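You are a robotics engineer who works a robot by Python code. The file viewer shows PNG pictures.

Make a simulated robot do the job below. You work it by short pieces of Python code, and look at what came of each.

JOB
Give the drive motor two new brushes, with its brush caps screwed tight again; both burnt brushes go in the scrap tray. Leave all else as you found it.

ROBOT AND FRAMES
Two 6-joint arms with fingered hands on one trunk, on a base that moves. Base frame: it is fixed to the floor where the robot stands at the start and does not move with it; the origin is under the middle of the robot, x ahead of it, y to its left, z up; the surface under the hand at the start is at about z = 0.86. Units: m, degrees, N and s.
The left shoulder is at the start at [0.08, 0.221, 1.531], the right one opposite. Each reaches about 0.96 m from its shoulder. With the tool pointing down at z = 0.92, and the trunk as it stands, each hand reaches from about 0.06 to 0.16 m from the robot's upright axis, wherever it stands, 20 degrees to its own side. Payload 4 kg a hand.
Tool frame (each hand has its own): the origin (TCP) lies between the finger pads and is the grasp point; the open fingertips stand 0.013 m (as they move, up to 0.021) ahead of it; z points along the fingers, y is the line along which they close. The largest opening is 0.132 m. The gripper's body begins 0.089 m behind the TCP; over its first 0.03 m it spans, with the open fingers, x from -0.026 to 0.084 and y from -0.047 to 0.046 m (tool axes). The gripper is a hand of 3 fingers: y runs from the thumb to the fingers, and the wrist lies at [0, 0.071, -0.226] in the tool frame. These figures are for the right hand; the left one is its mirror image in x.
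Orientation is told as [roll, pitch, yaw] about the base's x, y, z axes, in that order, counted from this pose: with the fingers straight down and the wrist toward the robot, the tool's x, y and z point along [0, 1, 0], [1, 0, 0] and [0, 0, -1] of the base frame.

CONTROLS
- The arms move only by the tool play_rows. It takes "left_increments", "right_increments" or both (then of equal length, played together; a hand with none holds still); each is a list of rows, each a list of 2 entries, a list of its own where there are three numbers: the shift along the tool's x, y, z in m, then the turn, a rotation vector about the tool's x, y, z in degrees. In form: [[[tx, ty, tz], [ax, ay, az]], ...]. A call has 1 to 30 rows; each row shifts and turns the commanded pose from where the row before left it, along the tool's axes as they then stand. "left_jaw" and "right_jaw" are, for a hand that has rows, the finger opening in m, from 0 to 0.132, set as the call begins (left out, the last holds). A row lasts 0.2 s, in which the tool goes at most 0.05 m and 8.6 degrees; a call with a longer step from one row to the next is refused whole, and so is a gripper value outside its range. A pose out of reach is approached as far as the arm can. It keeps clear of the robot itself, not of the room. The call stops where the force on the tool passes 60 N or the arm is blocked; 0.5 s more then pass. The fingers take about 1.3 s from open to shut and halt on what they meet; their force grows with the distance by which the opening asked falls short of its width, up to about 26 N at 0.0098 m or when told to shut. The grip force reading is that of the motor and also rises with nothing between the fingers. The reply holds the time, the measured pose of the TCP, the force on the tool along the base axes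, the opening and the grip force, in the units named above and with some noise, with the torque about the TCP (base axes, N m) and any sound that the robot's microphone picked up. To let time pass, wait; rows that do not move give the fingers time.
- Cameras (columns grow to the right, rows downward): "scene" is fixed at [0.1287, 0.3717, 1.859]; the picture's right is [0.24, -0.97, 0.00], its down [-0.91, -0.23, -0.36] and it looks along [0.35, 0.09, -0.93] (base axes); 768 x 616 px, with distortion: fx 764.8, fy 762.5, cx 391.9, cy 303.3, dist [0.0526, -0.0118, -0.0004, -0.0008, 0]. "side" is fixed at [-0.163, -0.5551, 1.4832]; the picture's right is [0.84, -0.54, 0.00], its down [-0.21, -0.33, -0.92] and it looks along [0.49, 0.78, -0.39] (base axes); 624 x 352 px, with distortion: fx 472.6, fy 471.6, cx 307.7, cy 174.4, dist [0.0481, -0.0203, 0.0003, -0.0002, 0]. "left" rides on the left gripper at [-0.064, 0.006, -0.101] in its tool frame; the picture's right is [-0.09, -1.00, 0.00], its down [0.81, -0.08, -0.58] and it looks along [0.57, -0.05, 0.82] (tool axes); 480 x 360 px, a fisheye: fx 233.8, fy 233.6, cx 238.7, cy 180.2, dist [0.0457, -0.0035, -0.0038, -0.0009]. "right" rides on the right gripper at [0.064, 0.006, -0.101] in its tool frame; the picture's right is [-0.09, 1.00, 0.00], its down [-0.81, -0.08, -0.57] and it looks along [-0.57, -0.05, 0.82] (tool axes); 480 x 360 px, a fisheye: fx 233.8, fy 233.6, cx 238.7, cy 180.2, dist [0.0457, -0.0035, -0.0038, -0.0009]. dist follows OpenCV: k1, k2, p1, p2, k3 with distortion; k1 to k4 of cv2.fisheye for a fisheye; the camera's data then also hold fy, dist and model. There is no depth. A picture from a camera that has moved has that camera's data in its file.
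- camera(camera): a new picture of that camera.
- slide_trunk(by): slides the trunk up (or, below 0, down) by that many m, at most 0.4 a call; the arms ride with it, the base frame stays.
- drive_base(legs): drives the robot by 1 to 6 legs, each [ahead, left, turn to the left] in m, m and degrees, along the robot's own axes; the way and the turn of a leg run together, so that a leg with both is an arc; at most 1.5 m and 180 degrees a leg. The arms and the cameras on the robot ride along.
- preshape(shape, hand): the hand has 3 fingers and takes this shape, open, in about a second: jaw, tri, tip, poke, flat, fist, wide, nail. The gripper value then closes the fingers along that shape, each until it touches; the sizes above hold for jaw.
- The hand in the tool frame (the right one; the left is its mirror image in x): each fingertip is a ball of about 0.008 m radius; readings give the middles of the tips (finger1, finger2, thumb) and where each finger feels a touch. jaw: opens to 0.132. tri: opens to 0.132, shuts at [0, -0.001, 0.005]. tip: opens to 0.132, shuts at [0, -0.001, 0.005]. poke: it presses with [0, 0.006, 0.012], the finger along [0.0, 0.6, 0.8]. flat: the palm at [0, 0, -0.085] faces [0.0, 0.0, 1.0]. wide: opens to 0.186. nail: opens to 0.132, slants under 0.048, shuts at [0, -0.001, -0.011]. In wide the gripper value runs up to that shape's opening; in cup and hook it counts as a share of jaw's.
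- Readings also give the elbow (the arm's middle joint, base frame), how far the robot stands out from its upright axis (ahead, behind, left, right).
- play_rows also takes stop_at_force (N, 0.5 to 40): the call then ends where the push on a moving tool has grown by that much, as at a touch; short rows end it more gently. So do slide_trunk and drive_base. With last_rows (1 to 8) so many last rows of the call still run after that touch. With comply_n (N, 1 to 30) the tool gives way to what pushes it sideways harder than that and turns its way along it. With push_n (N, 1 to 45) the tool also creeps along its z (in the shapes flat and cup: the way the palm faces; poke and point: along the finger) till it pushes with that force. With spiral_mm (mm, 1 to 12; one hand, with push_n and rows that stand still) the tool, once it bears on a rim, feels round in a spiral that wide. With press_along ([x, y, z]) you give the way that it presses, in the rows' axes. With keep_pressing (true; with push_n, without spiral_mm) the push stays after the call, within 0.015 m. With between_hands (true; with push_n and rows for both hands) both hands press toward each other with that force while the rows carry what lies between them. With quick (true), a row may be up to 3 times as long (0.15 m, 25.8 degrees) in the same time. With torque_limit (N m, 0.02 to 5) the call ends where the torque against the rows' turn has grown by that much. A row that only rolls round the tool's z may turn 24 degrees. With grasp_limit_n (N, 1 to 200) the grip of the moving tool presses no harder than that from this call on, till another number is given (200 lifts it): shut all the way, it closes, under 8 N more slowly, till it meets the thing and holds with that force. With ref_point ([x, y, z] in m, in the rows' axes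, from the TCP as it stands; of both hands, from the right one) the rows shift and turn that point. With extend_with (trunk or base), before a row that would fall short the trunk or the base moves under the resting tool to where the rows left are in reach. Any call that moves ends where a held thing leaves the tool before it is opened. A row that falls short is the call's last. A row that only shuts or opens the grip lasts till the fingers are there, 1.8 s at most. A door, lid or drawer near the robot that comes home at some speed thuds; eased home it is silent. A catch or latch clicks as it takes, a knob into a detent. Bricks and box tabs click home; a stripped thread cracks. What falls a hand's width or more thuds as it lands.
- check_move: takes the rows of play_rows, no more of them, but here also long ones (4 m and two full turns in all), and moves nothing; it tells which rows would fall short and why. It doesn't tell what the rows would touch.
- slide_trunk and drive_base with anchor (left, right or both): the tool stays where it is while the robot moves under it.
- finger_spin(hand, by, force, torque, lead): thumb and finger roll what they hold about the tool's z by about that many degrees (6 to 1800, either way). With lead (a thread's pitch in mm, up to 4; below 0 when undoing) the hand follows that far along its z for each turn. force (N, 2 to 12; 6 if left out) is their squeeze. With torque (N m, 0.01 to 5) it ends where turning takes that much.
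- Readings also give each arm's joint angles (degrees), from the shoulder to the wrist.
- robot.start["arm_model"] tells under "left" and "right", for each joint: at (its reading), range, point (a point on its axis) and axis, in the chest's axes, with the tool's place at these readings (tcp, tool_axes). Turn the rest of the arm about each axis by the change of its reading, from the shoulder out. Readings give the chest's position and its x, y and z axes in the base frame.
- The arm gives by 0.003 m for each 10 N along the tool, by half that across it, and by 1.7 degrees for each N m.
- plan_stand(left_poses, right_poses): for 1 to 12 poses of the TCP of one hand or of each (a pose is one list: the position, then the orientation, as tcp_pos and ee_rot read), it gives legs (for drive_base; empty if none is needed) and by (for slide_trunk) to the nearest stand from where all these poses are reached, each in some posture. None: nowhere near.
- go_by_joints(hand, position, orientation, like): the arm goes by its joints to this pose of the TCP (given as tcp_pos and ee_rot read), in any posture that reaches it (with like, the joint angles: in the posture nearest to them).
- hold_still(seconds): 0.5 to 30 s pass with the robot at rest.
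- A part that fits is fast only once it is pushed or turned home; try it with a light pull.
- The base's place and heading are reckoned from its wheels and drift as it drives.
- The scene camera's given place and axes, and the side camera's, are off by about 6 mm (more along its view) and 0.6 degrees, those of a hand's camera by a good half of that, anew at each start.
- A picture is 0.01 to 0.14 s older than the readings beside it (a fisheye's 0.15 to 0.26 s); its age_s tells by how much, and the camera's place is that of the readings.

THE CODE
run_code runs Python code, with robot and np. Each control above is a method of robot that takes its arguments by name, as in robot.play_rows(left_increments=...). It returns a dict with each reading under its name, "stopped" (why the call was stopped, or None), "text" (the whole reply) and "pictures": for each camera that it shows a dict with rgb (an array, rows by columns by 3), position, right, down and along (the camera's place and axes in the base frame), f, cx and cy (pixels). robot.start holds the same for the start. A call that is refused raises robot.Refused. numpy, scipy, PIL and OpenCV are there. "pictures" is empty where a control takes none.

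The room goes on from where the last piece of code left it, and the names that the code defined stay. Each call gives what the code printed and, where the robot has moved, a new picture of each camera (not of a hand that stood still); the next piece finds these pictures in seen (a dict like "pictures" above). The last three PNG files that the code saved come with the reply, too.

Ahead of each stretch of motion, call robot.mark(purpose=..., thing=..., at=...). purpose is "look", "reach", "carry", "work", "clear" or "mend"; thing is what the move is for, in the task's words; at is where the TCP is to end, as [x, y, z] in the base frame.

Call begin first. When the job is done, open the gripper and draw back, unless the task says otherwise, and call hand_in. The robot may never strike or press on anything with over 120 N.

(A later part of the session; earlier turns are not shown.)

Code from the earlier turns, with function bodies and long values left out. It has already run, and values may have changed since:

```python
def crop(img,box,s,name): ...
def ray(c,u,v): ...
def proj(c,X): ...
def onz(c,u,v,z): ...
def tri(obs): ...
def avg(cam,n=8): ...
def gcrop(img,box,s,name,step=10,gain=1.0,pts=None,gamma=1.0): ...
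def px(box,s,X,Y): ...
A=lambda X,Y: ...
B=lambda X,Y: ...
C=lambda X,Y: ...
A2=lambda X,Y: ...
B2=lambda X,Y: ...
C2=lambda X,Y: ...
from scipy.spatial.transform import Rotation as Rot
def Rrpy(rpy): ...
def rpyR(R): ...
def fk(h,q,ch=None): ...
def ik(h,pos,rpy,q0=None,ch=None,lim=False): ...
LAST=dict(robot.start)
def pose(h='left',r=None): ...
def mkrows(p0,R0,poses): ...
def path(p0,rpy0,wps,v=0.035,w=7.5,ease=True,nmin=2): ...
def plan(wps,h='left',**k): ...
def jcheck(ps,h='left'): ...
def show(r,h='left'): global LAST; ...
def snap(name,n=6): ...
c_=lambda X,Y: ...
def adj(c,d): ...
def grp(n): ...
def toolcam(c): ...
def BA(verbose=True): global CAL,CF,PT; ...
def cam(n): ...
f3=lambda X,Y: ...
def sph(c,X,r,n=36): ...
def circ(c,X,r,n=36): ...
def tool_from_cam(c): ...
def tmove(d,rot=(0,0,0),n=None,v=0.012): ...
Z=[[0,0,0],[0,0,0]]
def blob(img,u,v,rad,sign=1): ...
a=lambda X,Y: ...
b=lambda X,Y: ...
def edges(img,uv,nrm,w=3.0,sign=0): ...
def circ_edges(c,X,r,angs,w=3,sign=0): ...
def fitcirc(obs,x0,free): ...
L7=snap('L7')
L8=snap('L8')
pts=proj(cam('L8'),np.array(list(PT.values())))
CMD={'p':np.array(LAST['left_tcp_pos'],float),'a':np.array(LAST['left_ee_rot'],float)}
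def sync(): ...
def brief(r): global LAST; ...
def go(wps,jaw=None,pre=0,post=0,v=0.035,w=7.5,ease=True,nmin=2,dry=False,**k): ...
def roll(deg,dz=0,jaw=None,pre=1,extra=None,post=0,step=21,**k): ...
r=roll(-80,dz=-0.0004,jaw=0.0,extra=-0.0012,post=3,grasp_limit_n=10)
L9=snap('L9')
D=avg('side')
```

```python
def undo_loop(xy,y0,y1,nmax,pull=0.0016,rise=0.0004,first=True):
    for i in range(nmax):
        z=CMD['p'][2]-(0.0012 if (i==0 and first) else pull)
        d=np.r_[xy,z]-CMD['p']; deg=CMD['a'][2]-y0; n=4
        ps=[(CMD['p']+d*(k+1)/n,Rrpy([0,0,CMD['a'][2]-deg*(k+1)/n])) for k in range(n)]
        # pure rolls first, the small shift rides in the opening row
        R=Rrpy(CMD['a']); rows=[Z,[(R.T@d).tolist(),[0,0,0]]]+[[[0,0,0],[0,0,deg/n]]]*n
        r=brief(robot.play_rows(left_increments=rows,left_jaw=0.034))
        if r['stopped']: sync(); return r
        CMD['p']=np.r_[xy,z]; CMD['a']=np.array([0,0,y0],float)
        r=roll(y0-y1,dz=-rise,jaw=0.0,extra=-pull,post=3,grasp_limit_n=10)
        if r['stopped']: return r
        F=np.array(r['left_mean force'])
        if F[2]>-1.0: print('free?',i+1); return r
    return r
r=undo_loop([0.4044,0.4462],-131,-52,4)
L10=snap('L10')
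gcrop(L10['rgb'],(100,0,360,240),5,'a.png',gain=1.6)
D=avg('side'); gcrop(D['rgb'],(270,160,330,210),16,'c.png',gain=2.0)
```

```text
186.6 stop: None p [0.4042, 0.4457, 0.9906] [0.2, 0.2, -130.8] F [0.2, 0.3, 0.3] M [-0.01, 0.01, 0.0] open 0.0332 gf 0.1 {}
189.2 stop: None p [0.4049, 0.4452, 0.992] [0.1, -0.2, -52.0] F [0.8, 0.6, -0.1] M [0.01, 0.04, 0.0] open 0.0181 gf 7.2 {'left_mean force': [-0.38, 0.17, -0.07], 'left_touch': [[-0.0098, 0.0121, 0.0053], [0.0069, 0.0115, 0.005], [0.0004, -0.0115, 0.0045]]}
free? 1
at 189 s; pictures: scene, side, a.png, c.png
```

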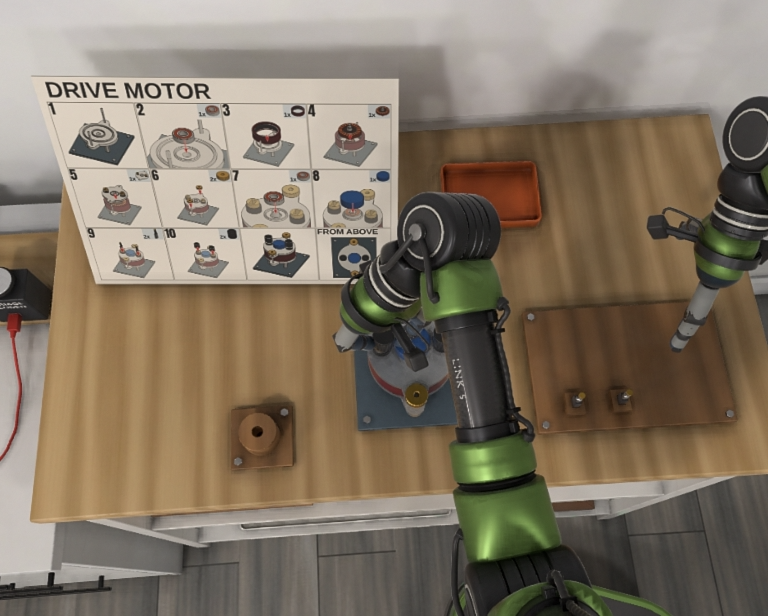

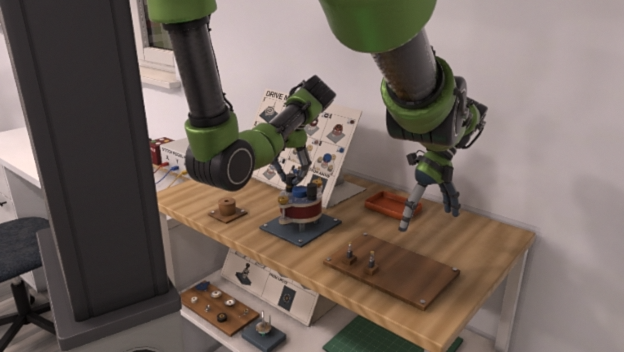

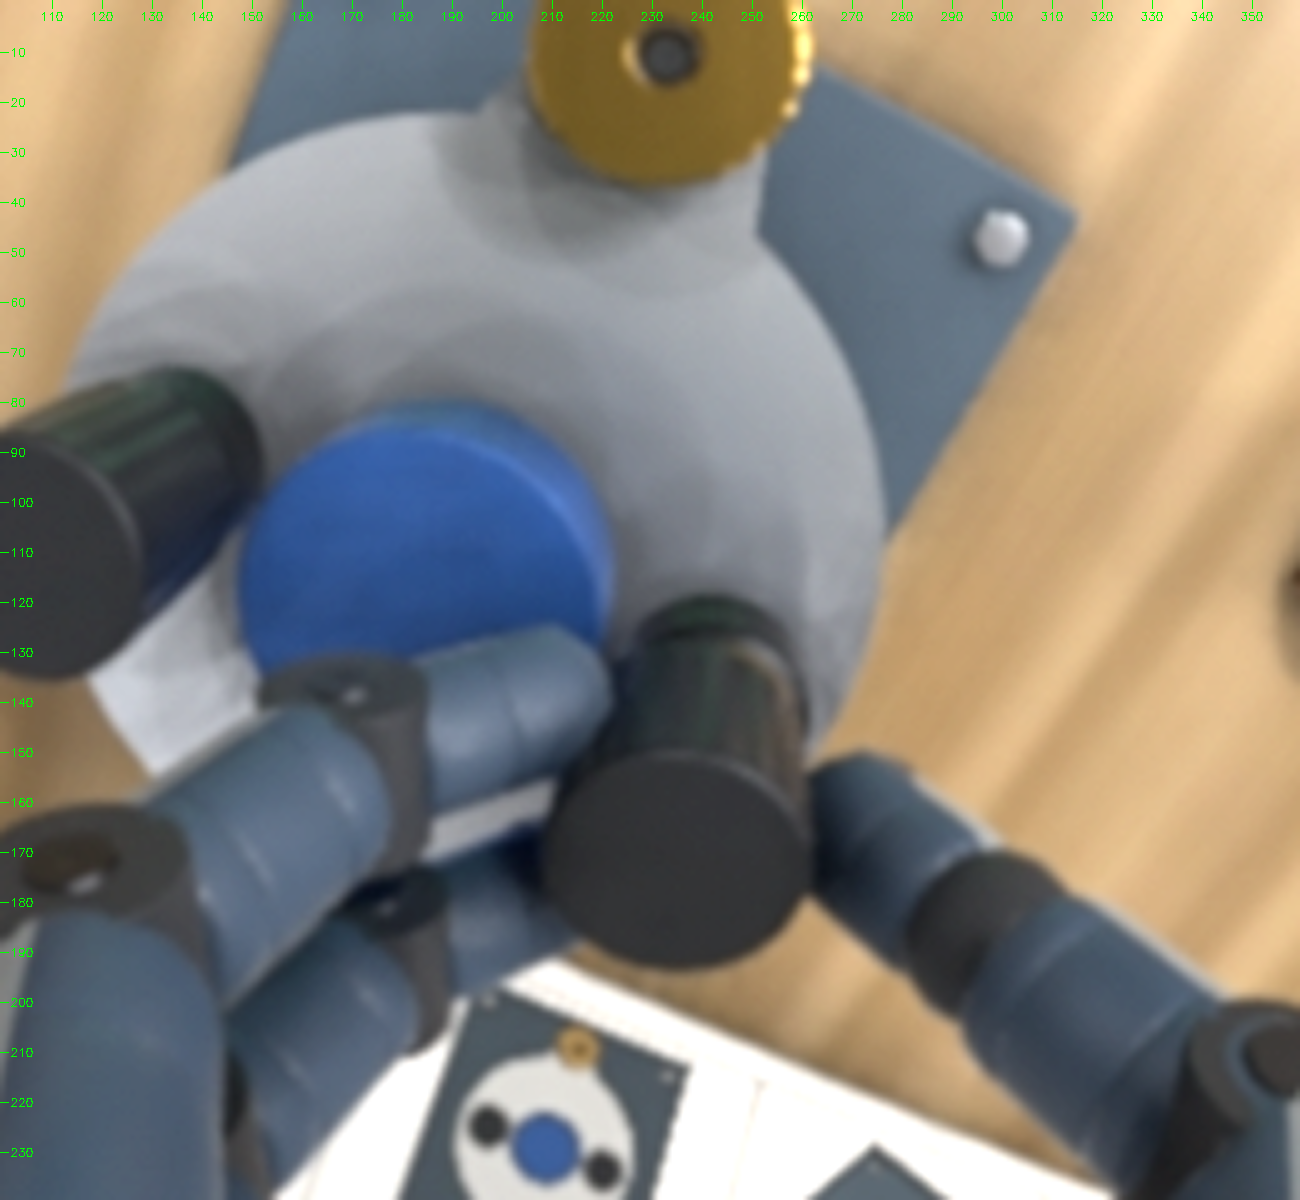

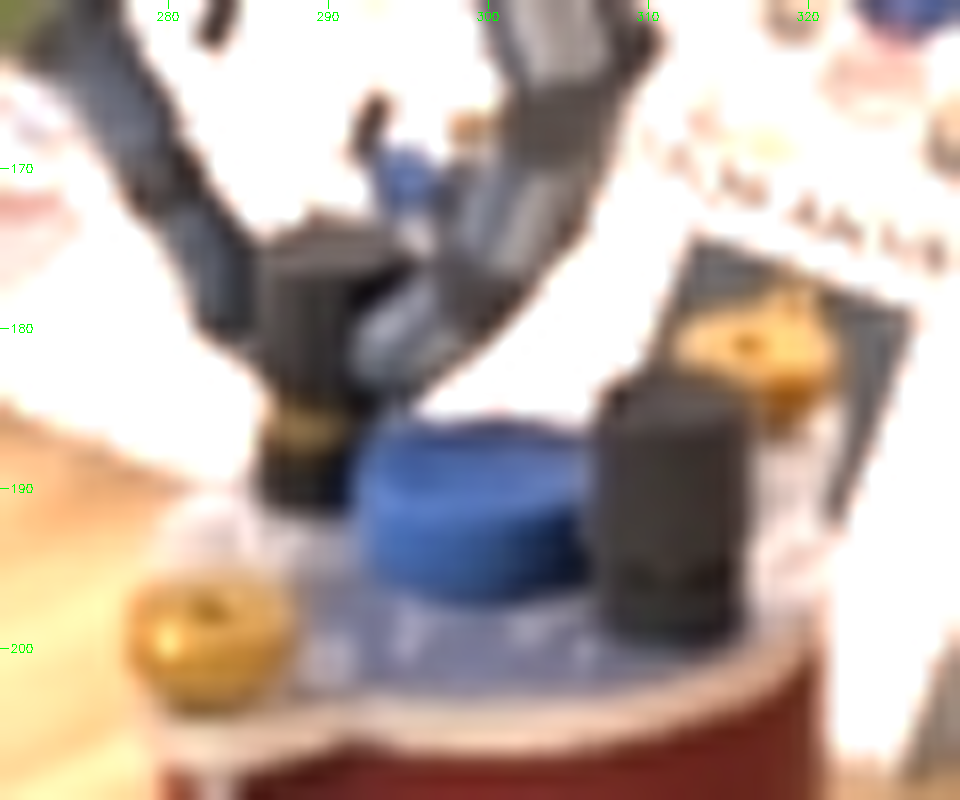

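```python
wps=[([0.4044,0.4462,1.005],[0,0,-60]),([0.4044,0.4462,1.030],[0,0,-78]),([0.445,0.365,1.036],[0,0,-88]),([0.485,0.306,0.99],[0,0,-84]),([0.487,0.304,0.893],[0,0,-76])]
ps=path(CMD['p'],CMD['a'],[(np.array(p),np.array(a,float)) for p,a in wps],v=0.022,w=6)
rowsL=mkrows(CMD['p'],Rrpy(CMD['a']),ps); jcheck(ps)
pr,Rr=pose('right'); n=len(rowsL)
m=11; wt=np.ones(m); wt[[0,-1]]=.35; wt[[1,-2]]=.75; t=np.cumsum(wt)/wt.sum()
sh=np.array([0.08,-0.221,0]); psR=[]
for x in t:
    Rz=Rot.from_euler('z',-30*x,degrees=True).as_matrix(); psR.append((sh+Rz@(pr-sh)+[0,0,0.0],Rrpy([0,0,-20*x])))
rowsR=mkrows(pr,Rr,psR)+[Z]*(n-m); jcheck(psR,'right')
print(n,robot.check_move(left_increments=rowsL,right_increments=rowsR)['text'])
```

```text
[0.4044 0.4462 0.995 ] [  0.   0. -54.] [  24.9    3.8    0.   102.7  -42.1 -109.6  -92.5] 0.0
[0.4044 0.4462 1.0025] [  0.   0. -58.] [  24.8    3.3    0.   104.6  -42.1 -107.9  -96.7] 0.0
[0.4044 0.4462 1.0121] [  0.   0. -65.] [  24.7    2.4    0.   107.2  -41.8 -105.4 -102.4] 0.0
[0.4044 0.4462 1.0217] [  0.   0. -71.] [  24.8    1.6    0.   109.8  -40.9 -102.6 -108.4] 0.0
[0.4044 0.4462 1.0287] [  0.   0. -77.] [  24.9    0.9    0.   111.8  -39.8 -100.2 -113.3] 0.0
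[0.4061 0.4425 1.0315] [  0.   0. -80.] [  24.4    0.4    0.   112.9  -39.   -98.8 -115.9] 0.0
[0.4141 0.4256 1.0335] [  0.   0. -83.] [  21.7    0.     0.   113.7  -38.9  -98.9 -116.5] 0.0
[0.4259 0.4013 1.035 ] [  0.   0. -86.] [  17.6    0.1    0.   113.9  -39.3  -99.9 -115.7] 0.0
[0.4384 0.3769 1.0359] [  0.   0. -88.] [  13.5    0.6    0.   113.4  -40.  -101.4 -113.9] 0.0
[0.4492 0.358  1.0352] [  0.   0. -88.] [  10.3    1.5    0.   112.2  -40.8 -103.  -111.7] 0.0
[0.4619 0.3387 1.0277] [  0.   0. -87.] [   7.2    2.7    0.   109.5  -41.4 -104.2 -107.9] 0.0
[0.4744 0.3206 1.0144] [  0.   0. -86.] [   4.3    4.     0.   105.8  -41.7 -104.7 -103.3] 0.0
[0.4831 0.3085 0.9988] [  0.   0. -85.] [   2.6    5.     0.   102.   -41.6 -104.6  -99.1] 0.0
[0.4854 0.3056 0.9832] [  0.   0. -83.] [   2.2    5.1    0.    99.1  -41.3 -103.7  -96. ] 0.0
[0.4861 0.3049 0.9653] [  0.   0. -82.] [   2.1    5.2    0.    96.   -40.9 -102.4  -92.7] 0.0
[0.4866 0.3044 0.9445] [  0.   0. -80.] [   2.     5.4    0.    92.3  -40.4 -100.9  -89.1] 0.0
[0.4869 0.3041 0.9211] [  0.   0. -78.] [  2.1   5.9   0.   87.9 -39.9 -99.1 -85. ] 0.0
[0.487  0.304  0.9022] [  0.   0. -77.] [  2.1   6.4   0.   84.  -39.5 -97.5 -81.7] 0.0
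[0.487 0.304 0.893] [  0.   0. -76.] [  2.1   6.7   0.   82.1 -39.3 -96.7 -80.1] 0.0
[0.5657 0.0891 0.9861] [ 0.  0. -1.] [ -29.2   48.6    0.    30.8   20.6 -114.    32.5] 0.0
[0.5785 0.0681 0.9861] [ 0.  0. -2.] [ -26.8   48.8    0.    30.4   20.1 -114.1   31.7] 0.0
[0.5941 0.0393 0.9861] [ 0.  0. -5.] [ -23.7   49.1    0.    29.9   19.5 -114.2   30.6] 0.0
[0.6081 0.0096 0.9861] [ 0.  0. -7.] [ -20.5   49.3    0.    29.4   18.8 -114.2   29.5] 0.0
[ 0.6203 -0.0208  0.9861] [ 0.  0. -9.] [ -17.3   49.6    0.    28.9   18.2 -114.3   28.4] 0.0
[ 0.6308 -0.0519  0.9861] [  0.   0. -11.] [ -14.2   49.9    0.    28.4   17.5 -114.4   27.3] 0.0
[ 0.6396 -0.0835  0.9861] [  0.   0. -13.] [ -11.    50.1    0.    27.8   16.9 -114.4   26.2] 0.0
[ 0.6465 -0.1155  0.9861] [  0.   0. -15.] [  -7.9   50.4    0.    27.3   16.2 -114.5   25.1] 0.0
[ 0.6516 -0.1479  0.9861] [  0.   0. -18.] [  -4.7   50.6    0.    26.8   15.6 -114.5   24. ] 0.0
[ 0.6542 -0.1724  0.9861] [  0.   0. -19.] [  -2.3   50.8    0.    26.5   15.1 -114.5   23.2] 0.0
[ 0.655  -0.1838  0.9861] [  0.   0. -20.] [  -1.2   50.9    0.    26.3   14.8 -114.5   22.8] 0.0
19 every row is in reach
left fingertips at the last pose, as now bent (base frame): [[0.48, 0.284, 0.888], [0.503, 0.291, 0.889], [0.483, 0.321, 0.89]]
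right fingertips at the last pose, as now bent (base frame): [[0.727, -0.199, 0.982], [0.719, -0.222, 0.982], [0.583, -0.16, 0.983]]
at 189 s; pictures: scene, side
```

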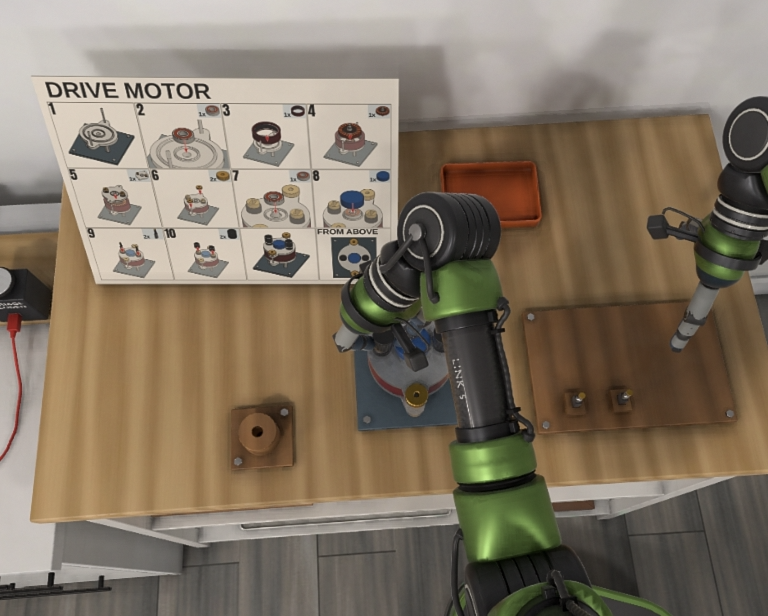

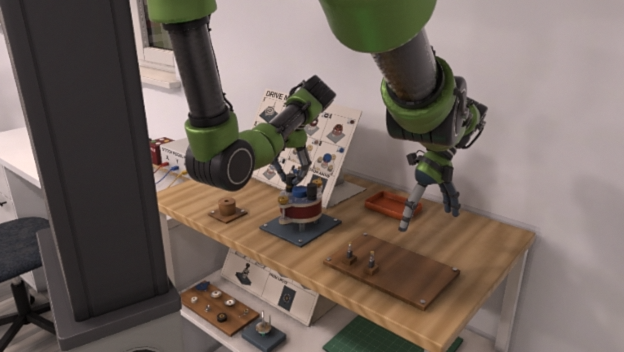

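```python
robot.mark(purpose='carry',thing='left brush cap',at=[0.487,0.304,0.884])
r=brief(robot.play_rows(left_increments=rowsL,right_increments=rowsR))
if r['stopped']: sync()
else: CMD['p']=np.array(wps[-1][0]); CMD['a']=np.array(wps[-1][1],float)
L11=snap('L11')
gcrop(L11['rgb'],(0,0,480,360),3,'a.png',step=20,gain=1.2,pts=proj(cam('L11'),np.array(list(PT.values()))))
D=avg('side'); gcrop(D['rgb'],(260,160,380,260),10,'c.png',gain=1.6)
S=avg('scene'); gcrop(S['rgb'],(350,300,440,390),12,'b.png',gain=1.5)
```

```text
194.2 stop: None p [0.4862, 0.3052, 0.8943] [0.2, 0.2, -76.1] F [-0.3, 0.1, 0.8] M [-0.04, 0.02, 0.03] open 0.0187 gf 7.0 {'left_touch': [[-0.0092, 0.0122, 0.0052], [0.0075, 0.011, 0.0058], [-0.0011, -0.0119, 0.0038]], "right joints allow a turn about the tool's z of": [150.0, -190.0]}
at 194 s; pictures: scene, right, left, side, a.png, c.png, b.png
```

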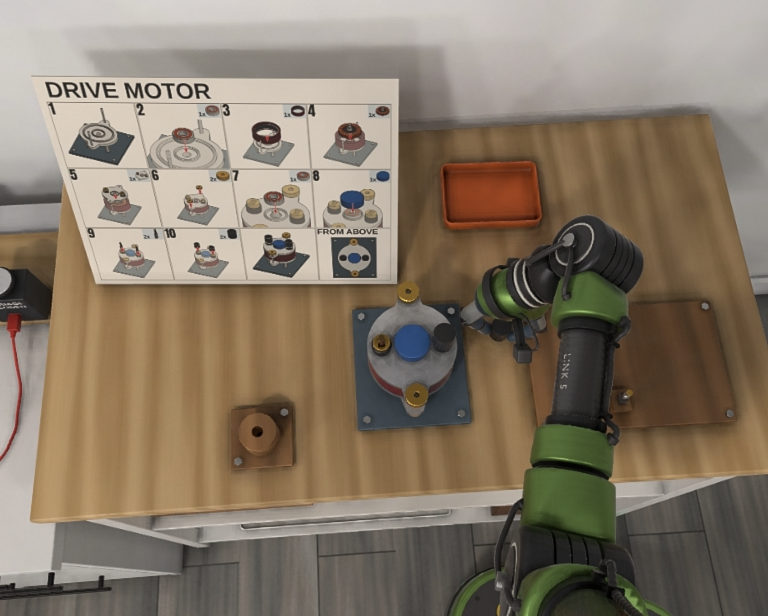

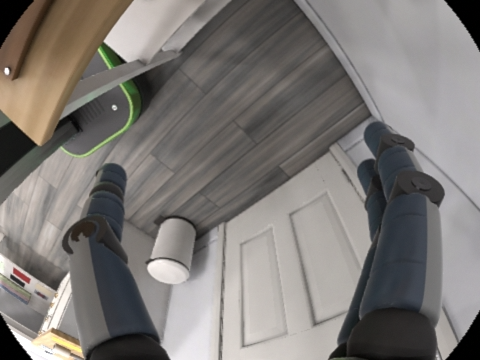

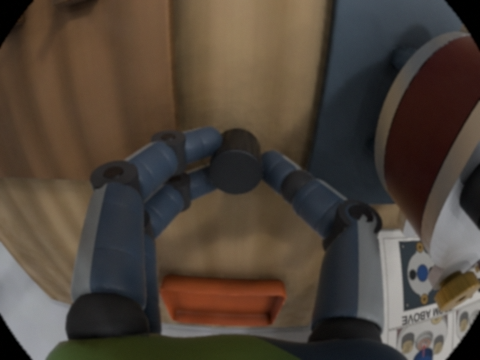

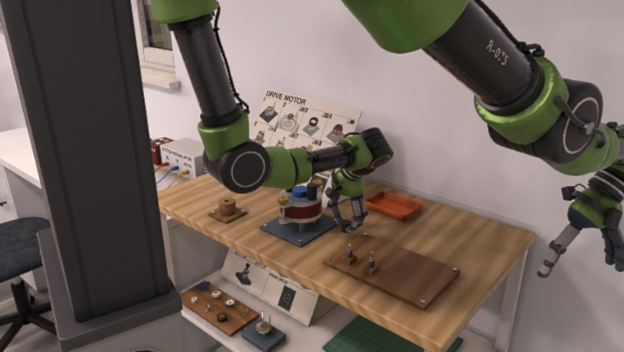

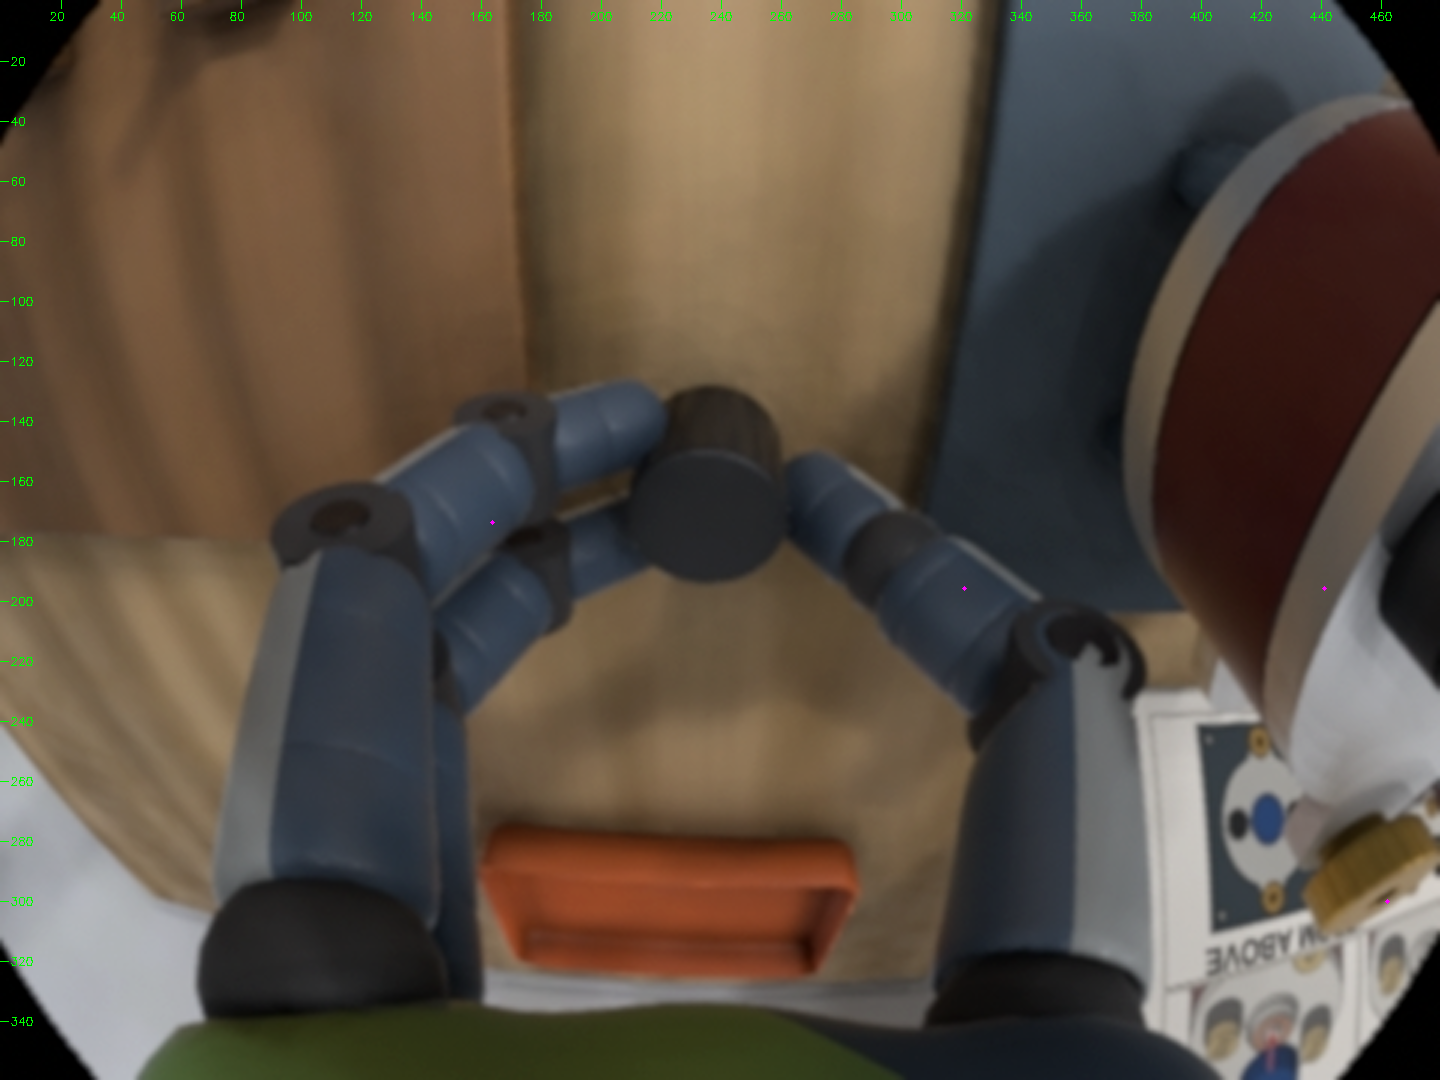

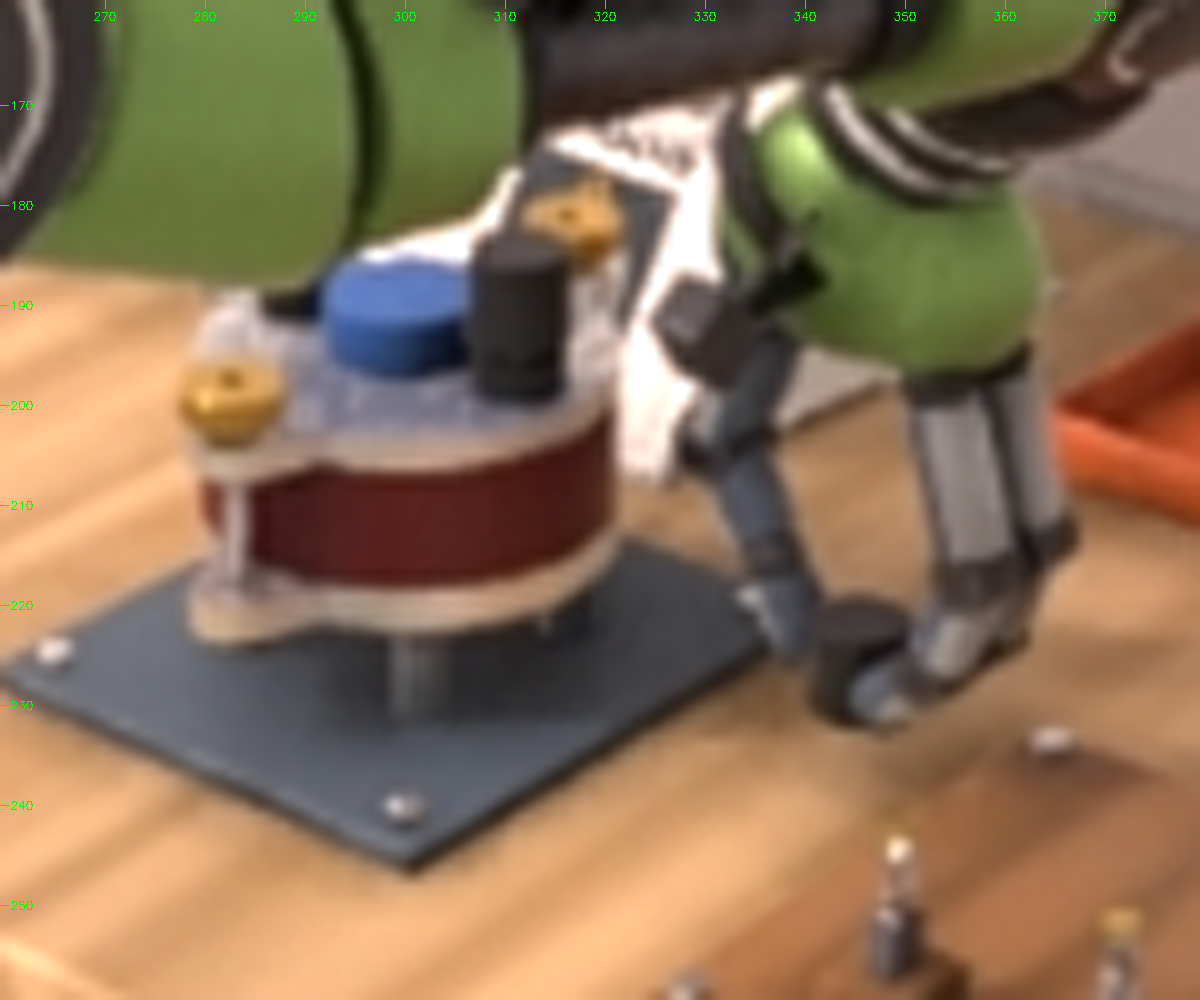

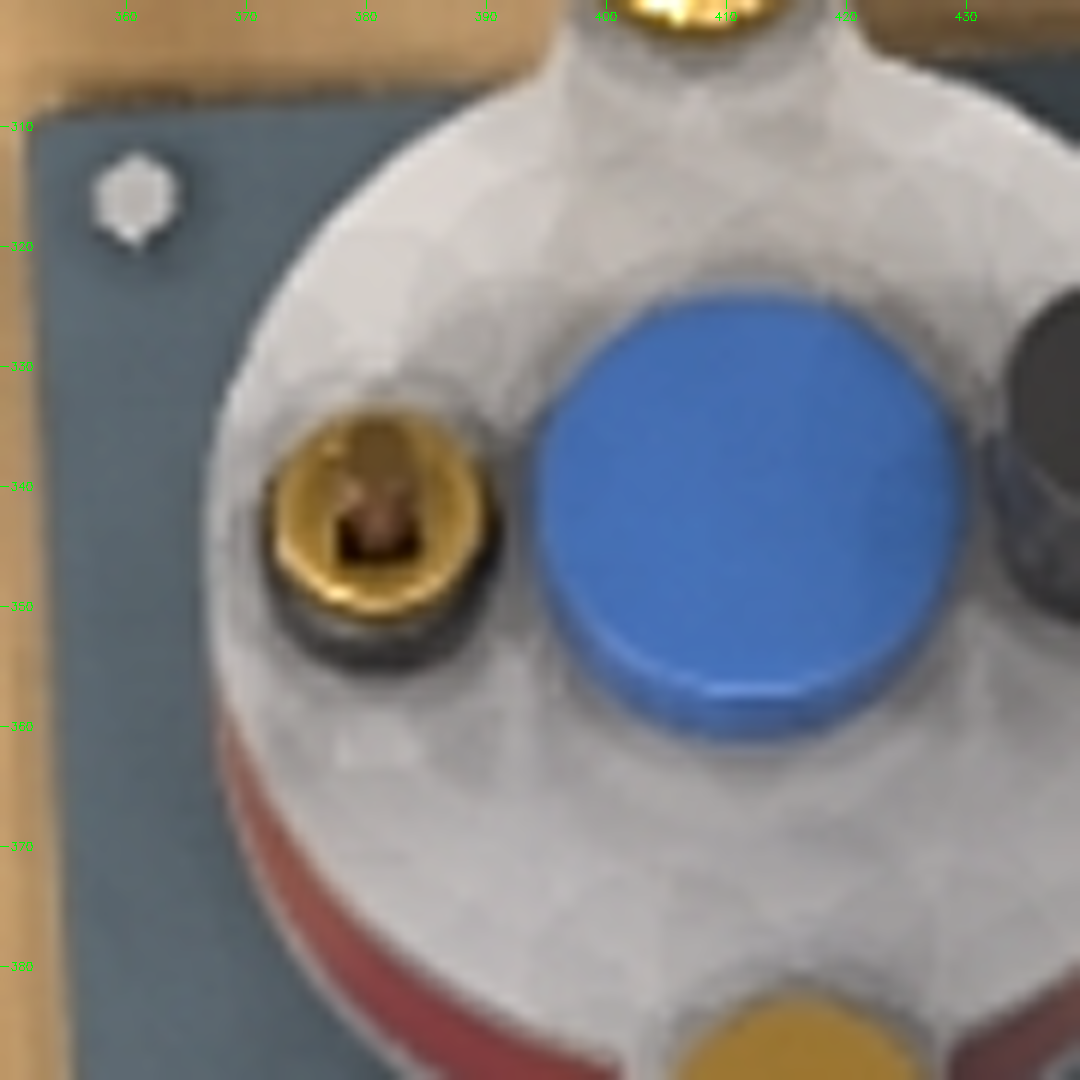

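```python
S2=S
r=brief(robot.play_rows(left_increments=[[[0,0,0.003],[0,0,0]]]*2+[[[0,0,0.0015],[0,0,0]]]*8,stop_at_force=2.5))
sync(); print(r['text'].split('right_tcp')[0]); 
L12=snap('L12')
gcrop(L12['rgb'],(160,100,320,220),7,'a.png',gain=1.8)
```

```text
196.4 stop: None p [0.4873, 0.3043, 0.8775] [0.3, 0.2, -76.1] F [0.8, 0.0, 2.2] M [-0.03, 0.01, 0.03] open 0.018 gf 8.0 {'left_touch': [[-0.0092, 0.0118, 0.0052], [0.0073, 0.0114, 0.0057], [-0.0013, -0.0118, 0.0033]]}
clock: 196.4
left_tcp_pos: [0.4873, 0.3043, 0.8775]
left_ee_rot: [0.3, 0.2, -76.1]
left_force: [0.8, 0.0, 2.2]
left_moment: [-0.03, 0.01, 0.03]
left_opening: 0.018
left_grasp_force: 8.0
left_shape: tip
left_fingertips: [[-0.0119, 0.0163, 0.0049], [0.012, 0.0154, 0.0047], [0.0005, -0.0197, 0.0044]]
left_touch: [[-0.0092, 0.0118, 0.0052], [0.0073, 0.0114, 0.0057], [-0.0013, -0.0118, 0.0033]]
left_joint angles: [1.8, 6.8, 0.0, 79.8, -39.3, -94.8, -78.2]
left_elbow: [0.164, 0.2221, 1.1635]
at 196 s; pictures: scene, left, side, a.png
```

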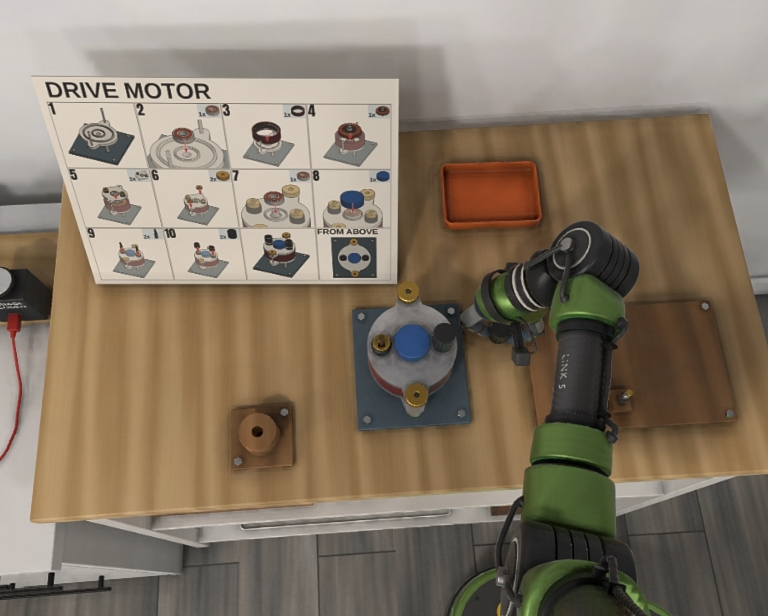

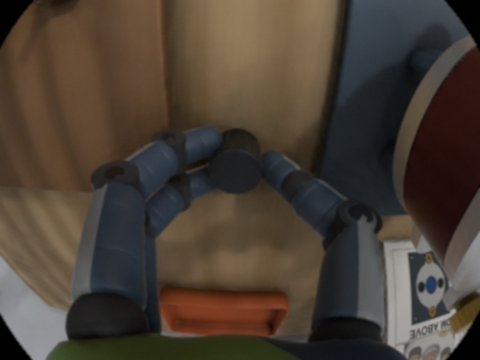

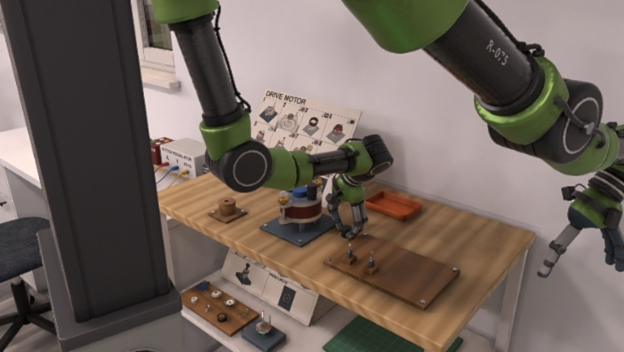

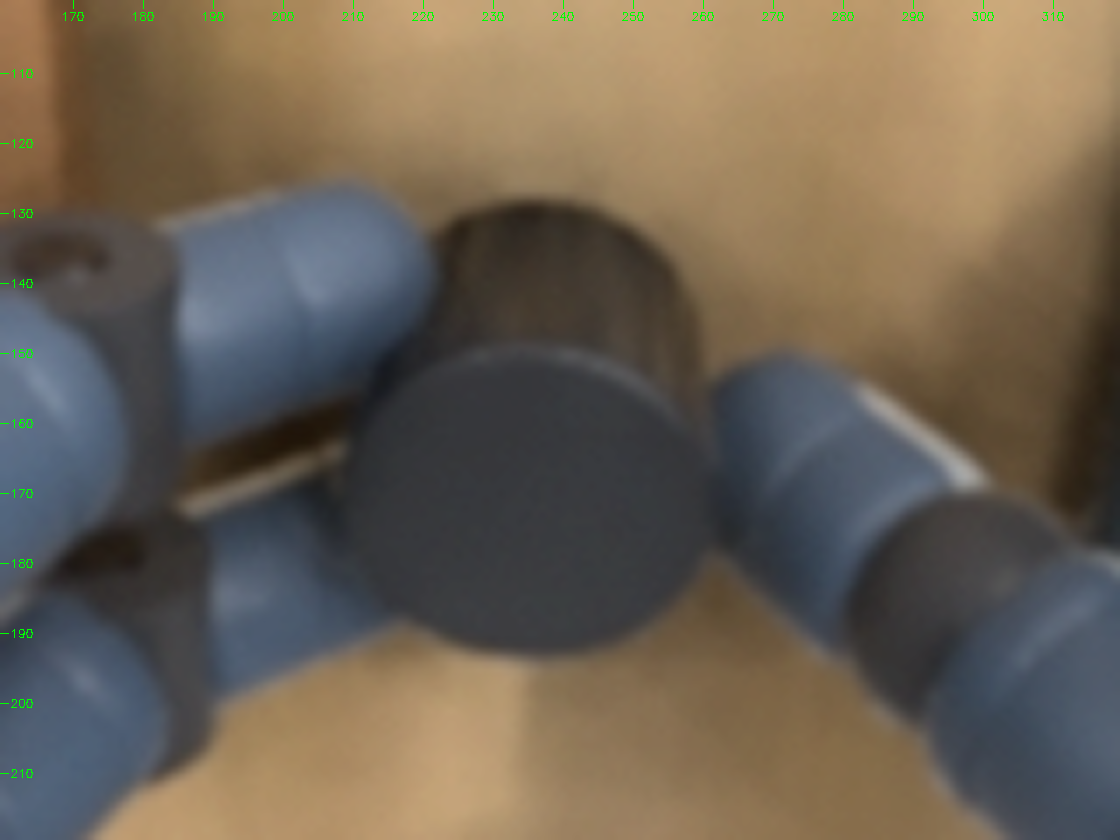

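```python
CMD['p']=np.array([0.487,0.304,0.875]); CMD['a']=np.array([0,0,-76.])
PARK={'L':dict(p=np.array([0.4873,0.3043,0.878]),yaw=-76)}
robot.mark(purpose='clear',thing='left brush cap',at=[0.487,0.304,0.91])
r=go([([0.487,0.304,0.905],[0,0,-76])],jaw=0.031,pre=1,v=0.012,ease=False)
L13=snap('L13')
robot.mark(purpose='reach',thing='right brush cap',at=[0.427,0.3725,0.9875])
r=go([([0.484,0.306,0.975],[0,0,-92]),([0.458,0.336,1.022],[0,0,-118]),([0.427,0.3725,1.022],[0,0,-141])],jaw=0.042,v=0.03,post=2)
L14=snap('L14')
gcrop(L13['rgb'],(160,80,320,200),6,'b.png',gain=1.8)
gcrop(L14['rgb'],(0,0,480,360),3,'a.png',step=20,gain=1.2,pts=proj(cam('L14'),np.array(list(PT.values()))))
```

```text
198.6 stop: None p [0.4868, 0.3044, 0.9062] [0.3, 0.2, -76.1] F [0.9, 0.8, -0.4] M [0.0, -0.02, 0.02] open 0.0298 gf 0.1 {}
201.4 stop: None p [0.4268, 0.3724, 1.0215] [0.0, 0.2, -140.9] F [-0.1, 0.1, -1.0] M [-0.01, -0.03, -0.02] open 0.0409 gf 0.1 {'left_mean force': [0.36, 0.05, 0.11]}
at 201 s; pictures: scene, left, side, b.png, a.png
```

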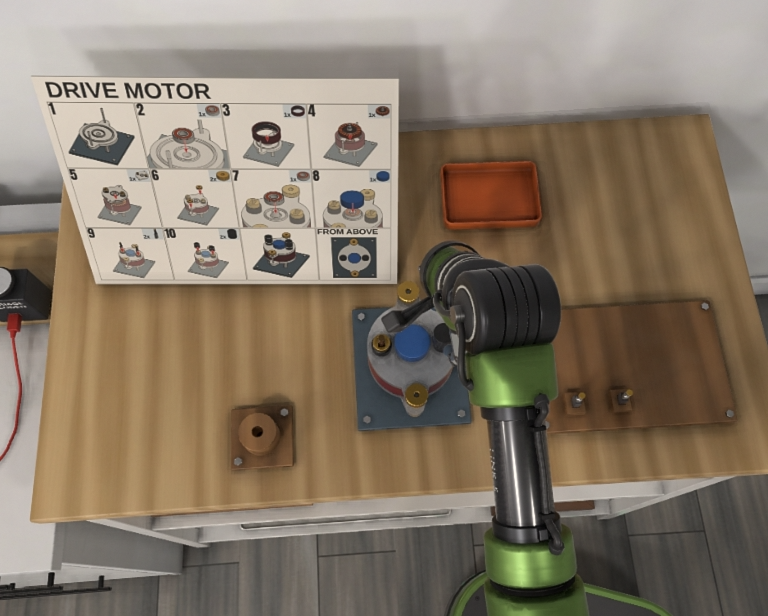

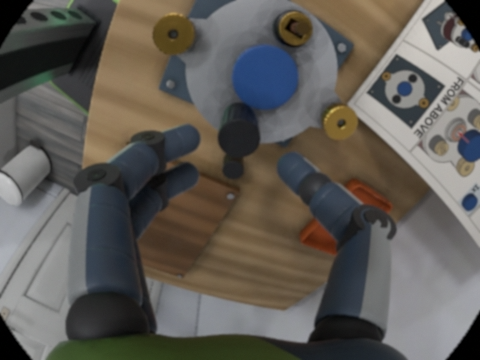

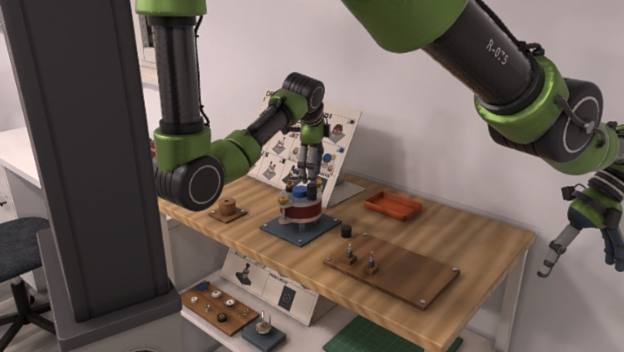

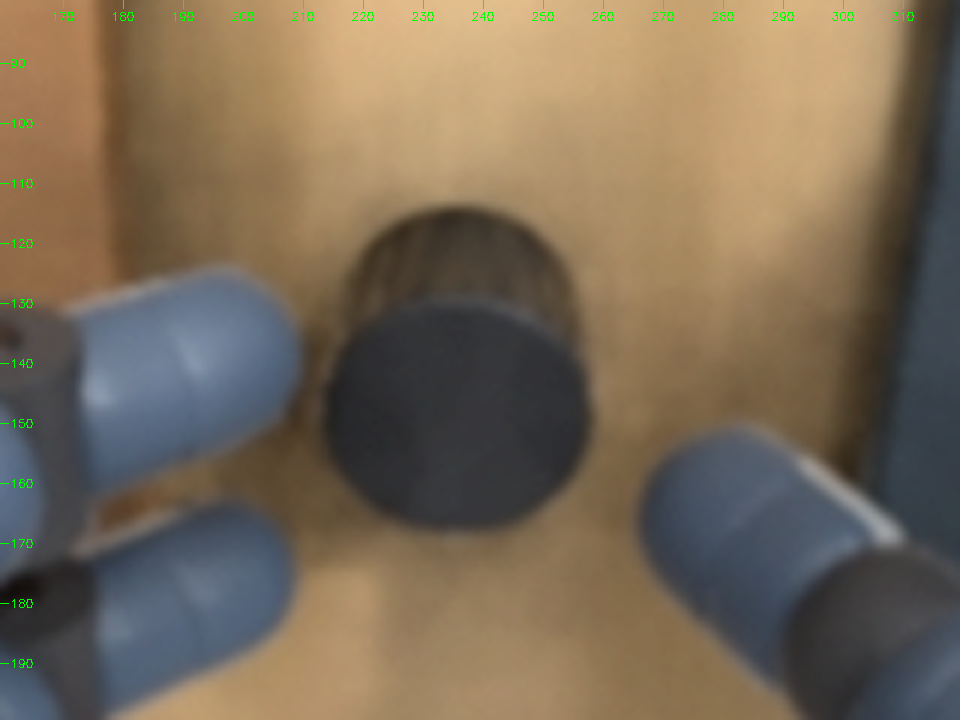

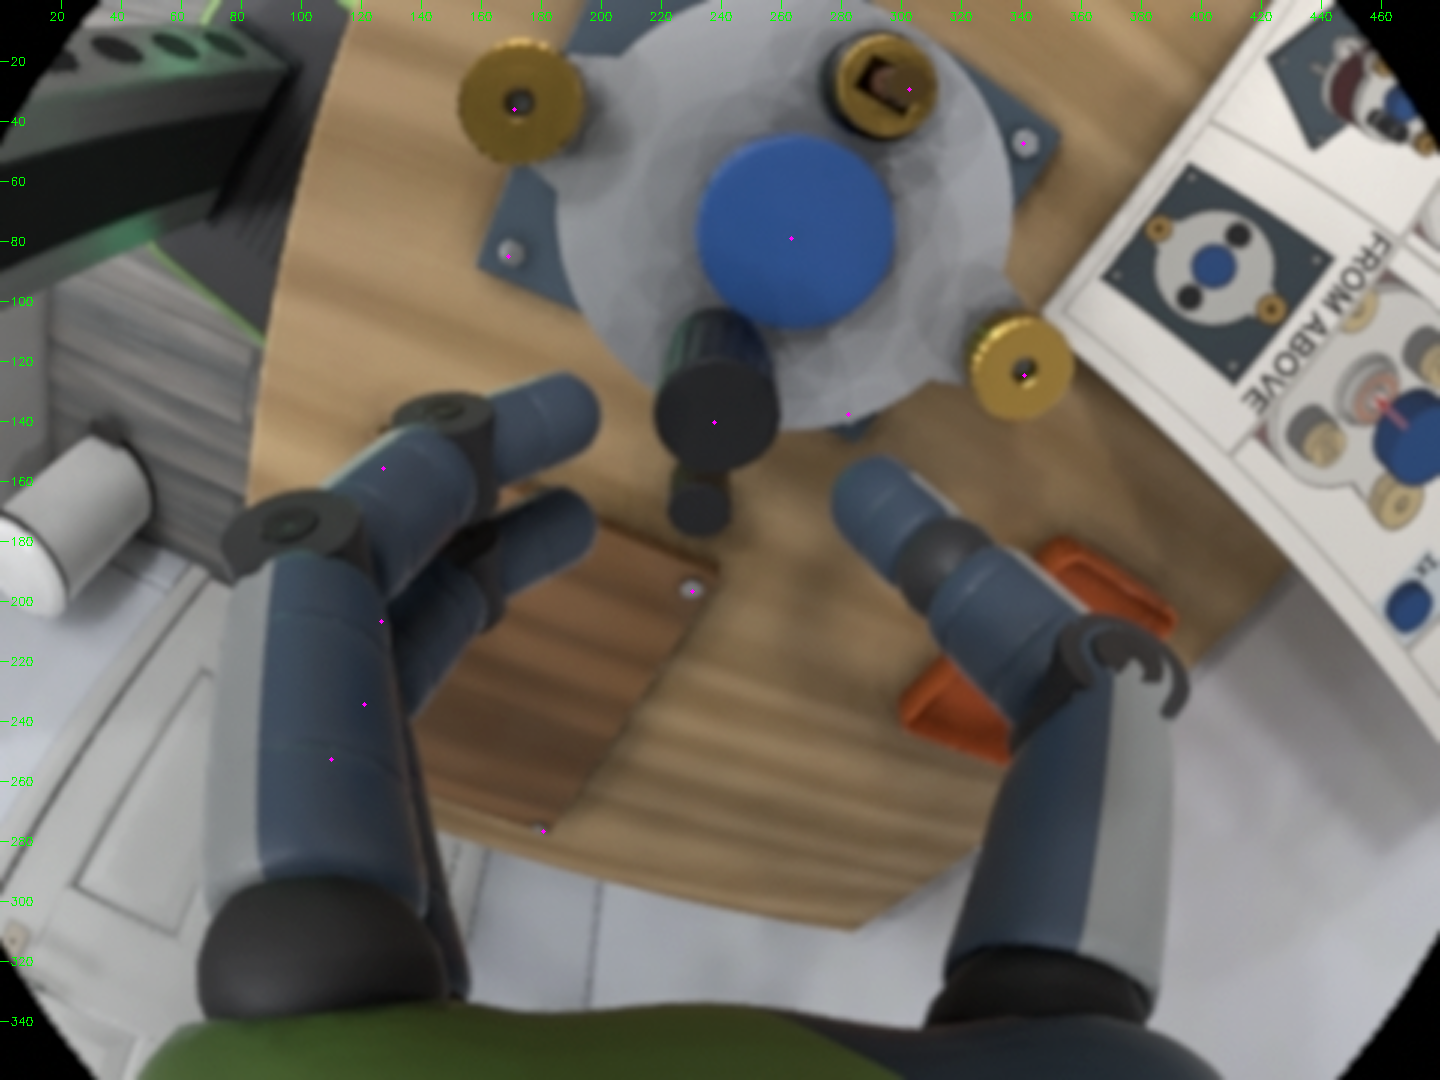

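```python
L14=snap('L14',12)
gcrop(L14['rgb'],(265,0,325,60),18,'a.png',gain=2.0,step=5)
gcrop(L14['rgb'],(140,0,370,210),6,'b.png',gain=1.5)
D2=avg('side',12); gcrop(D2['rgb'],(270,165,330,215),16,'c.png',gain=1.6)
```

```text
at 201 s; pictures: a.png, b.png, c.png
```

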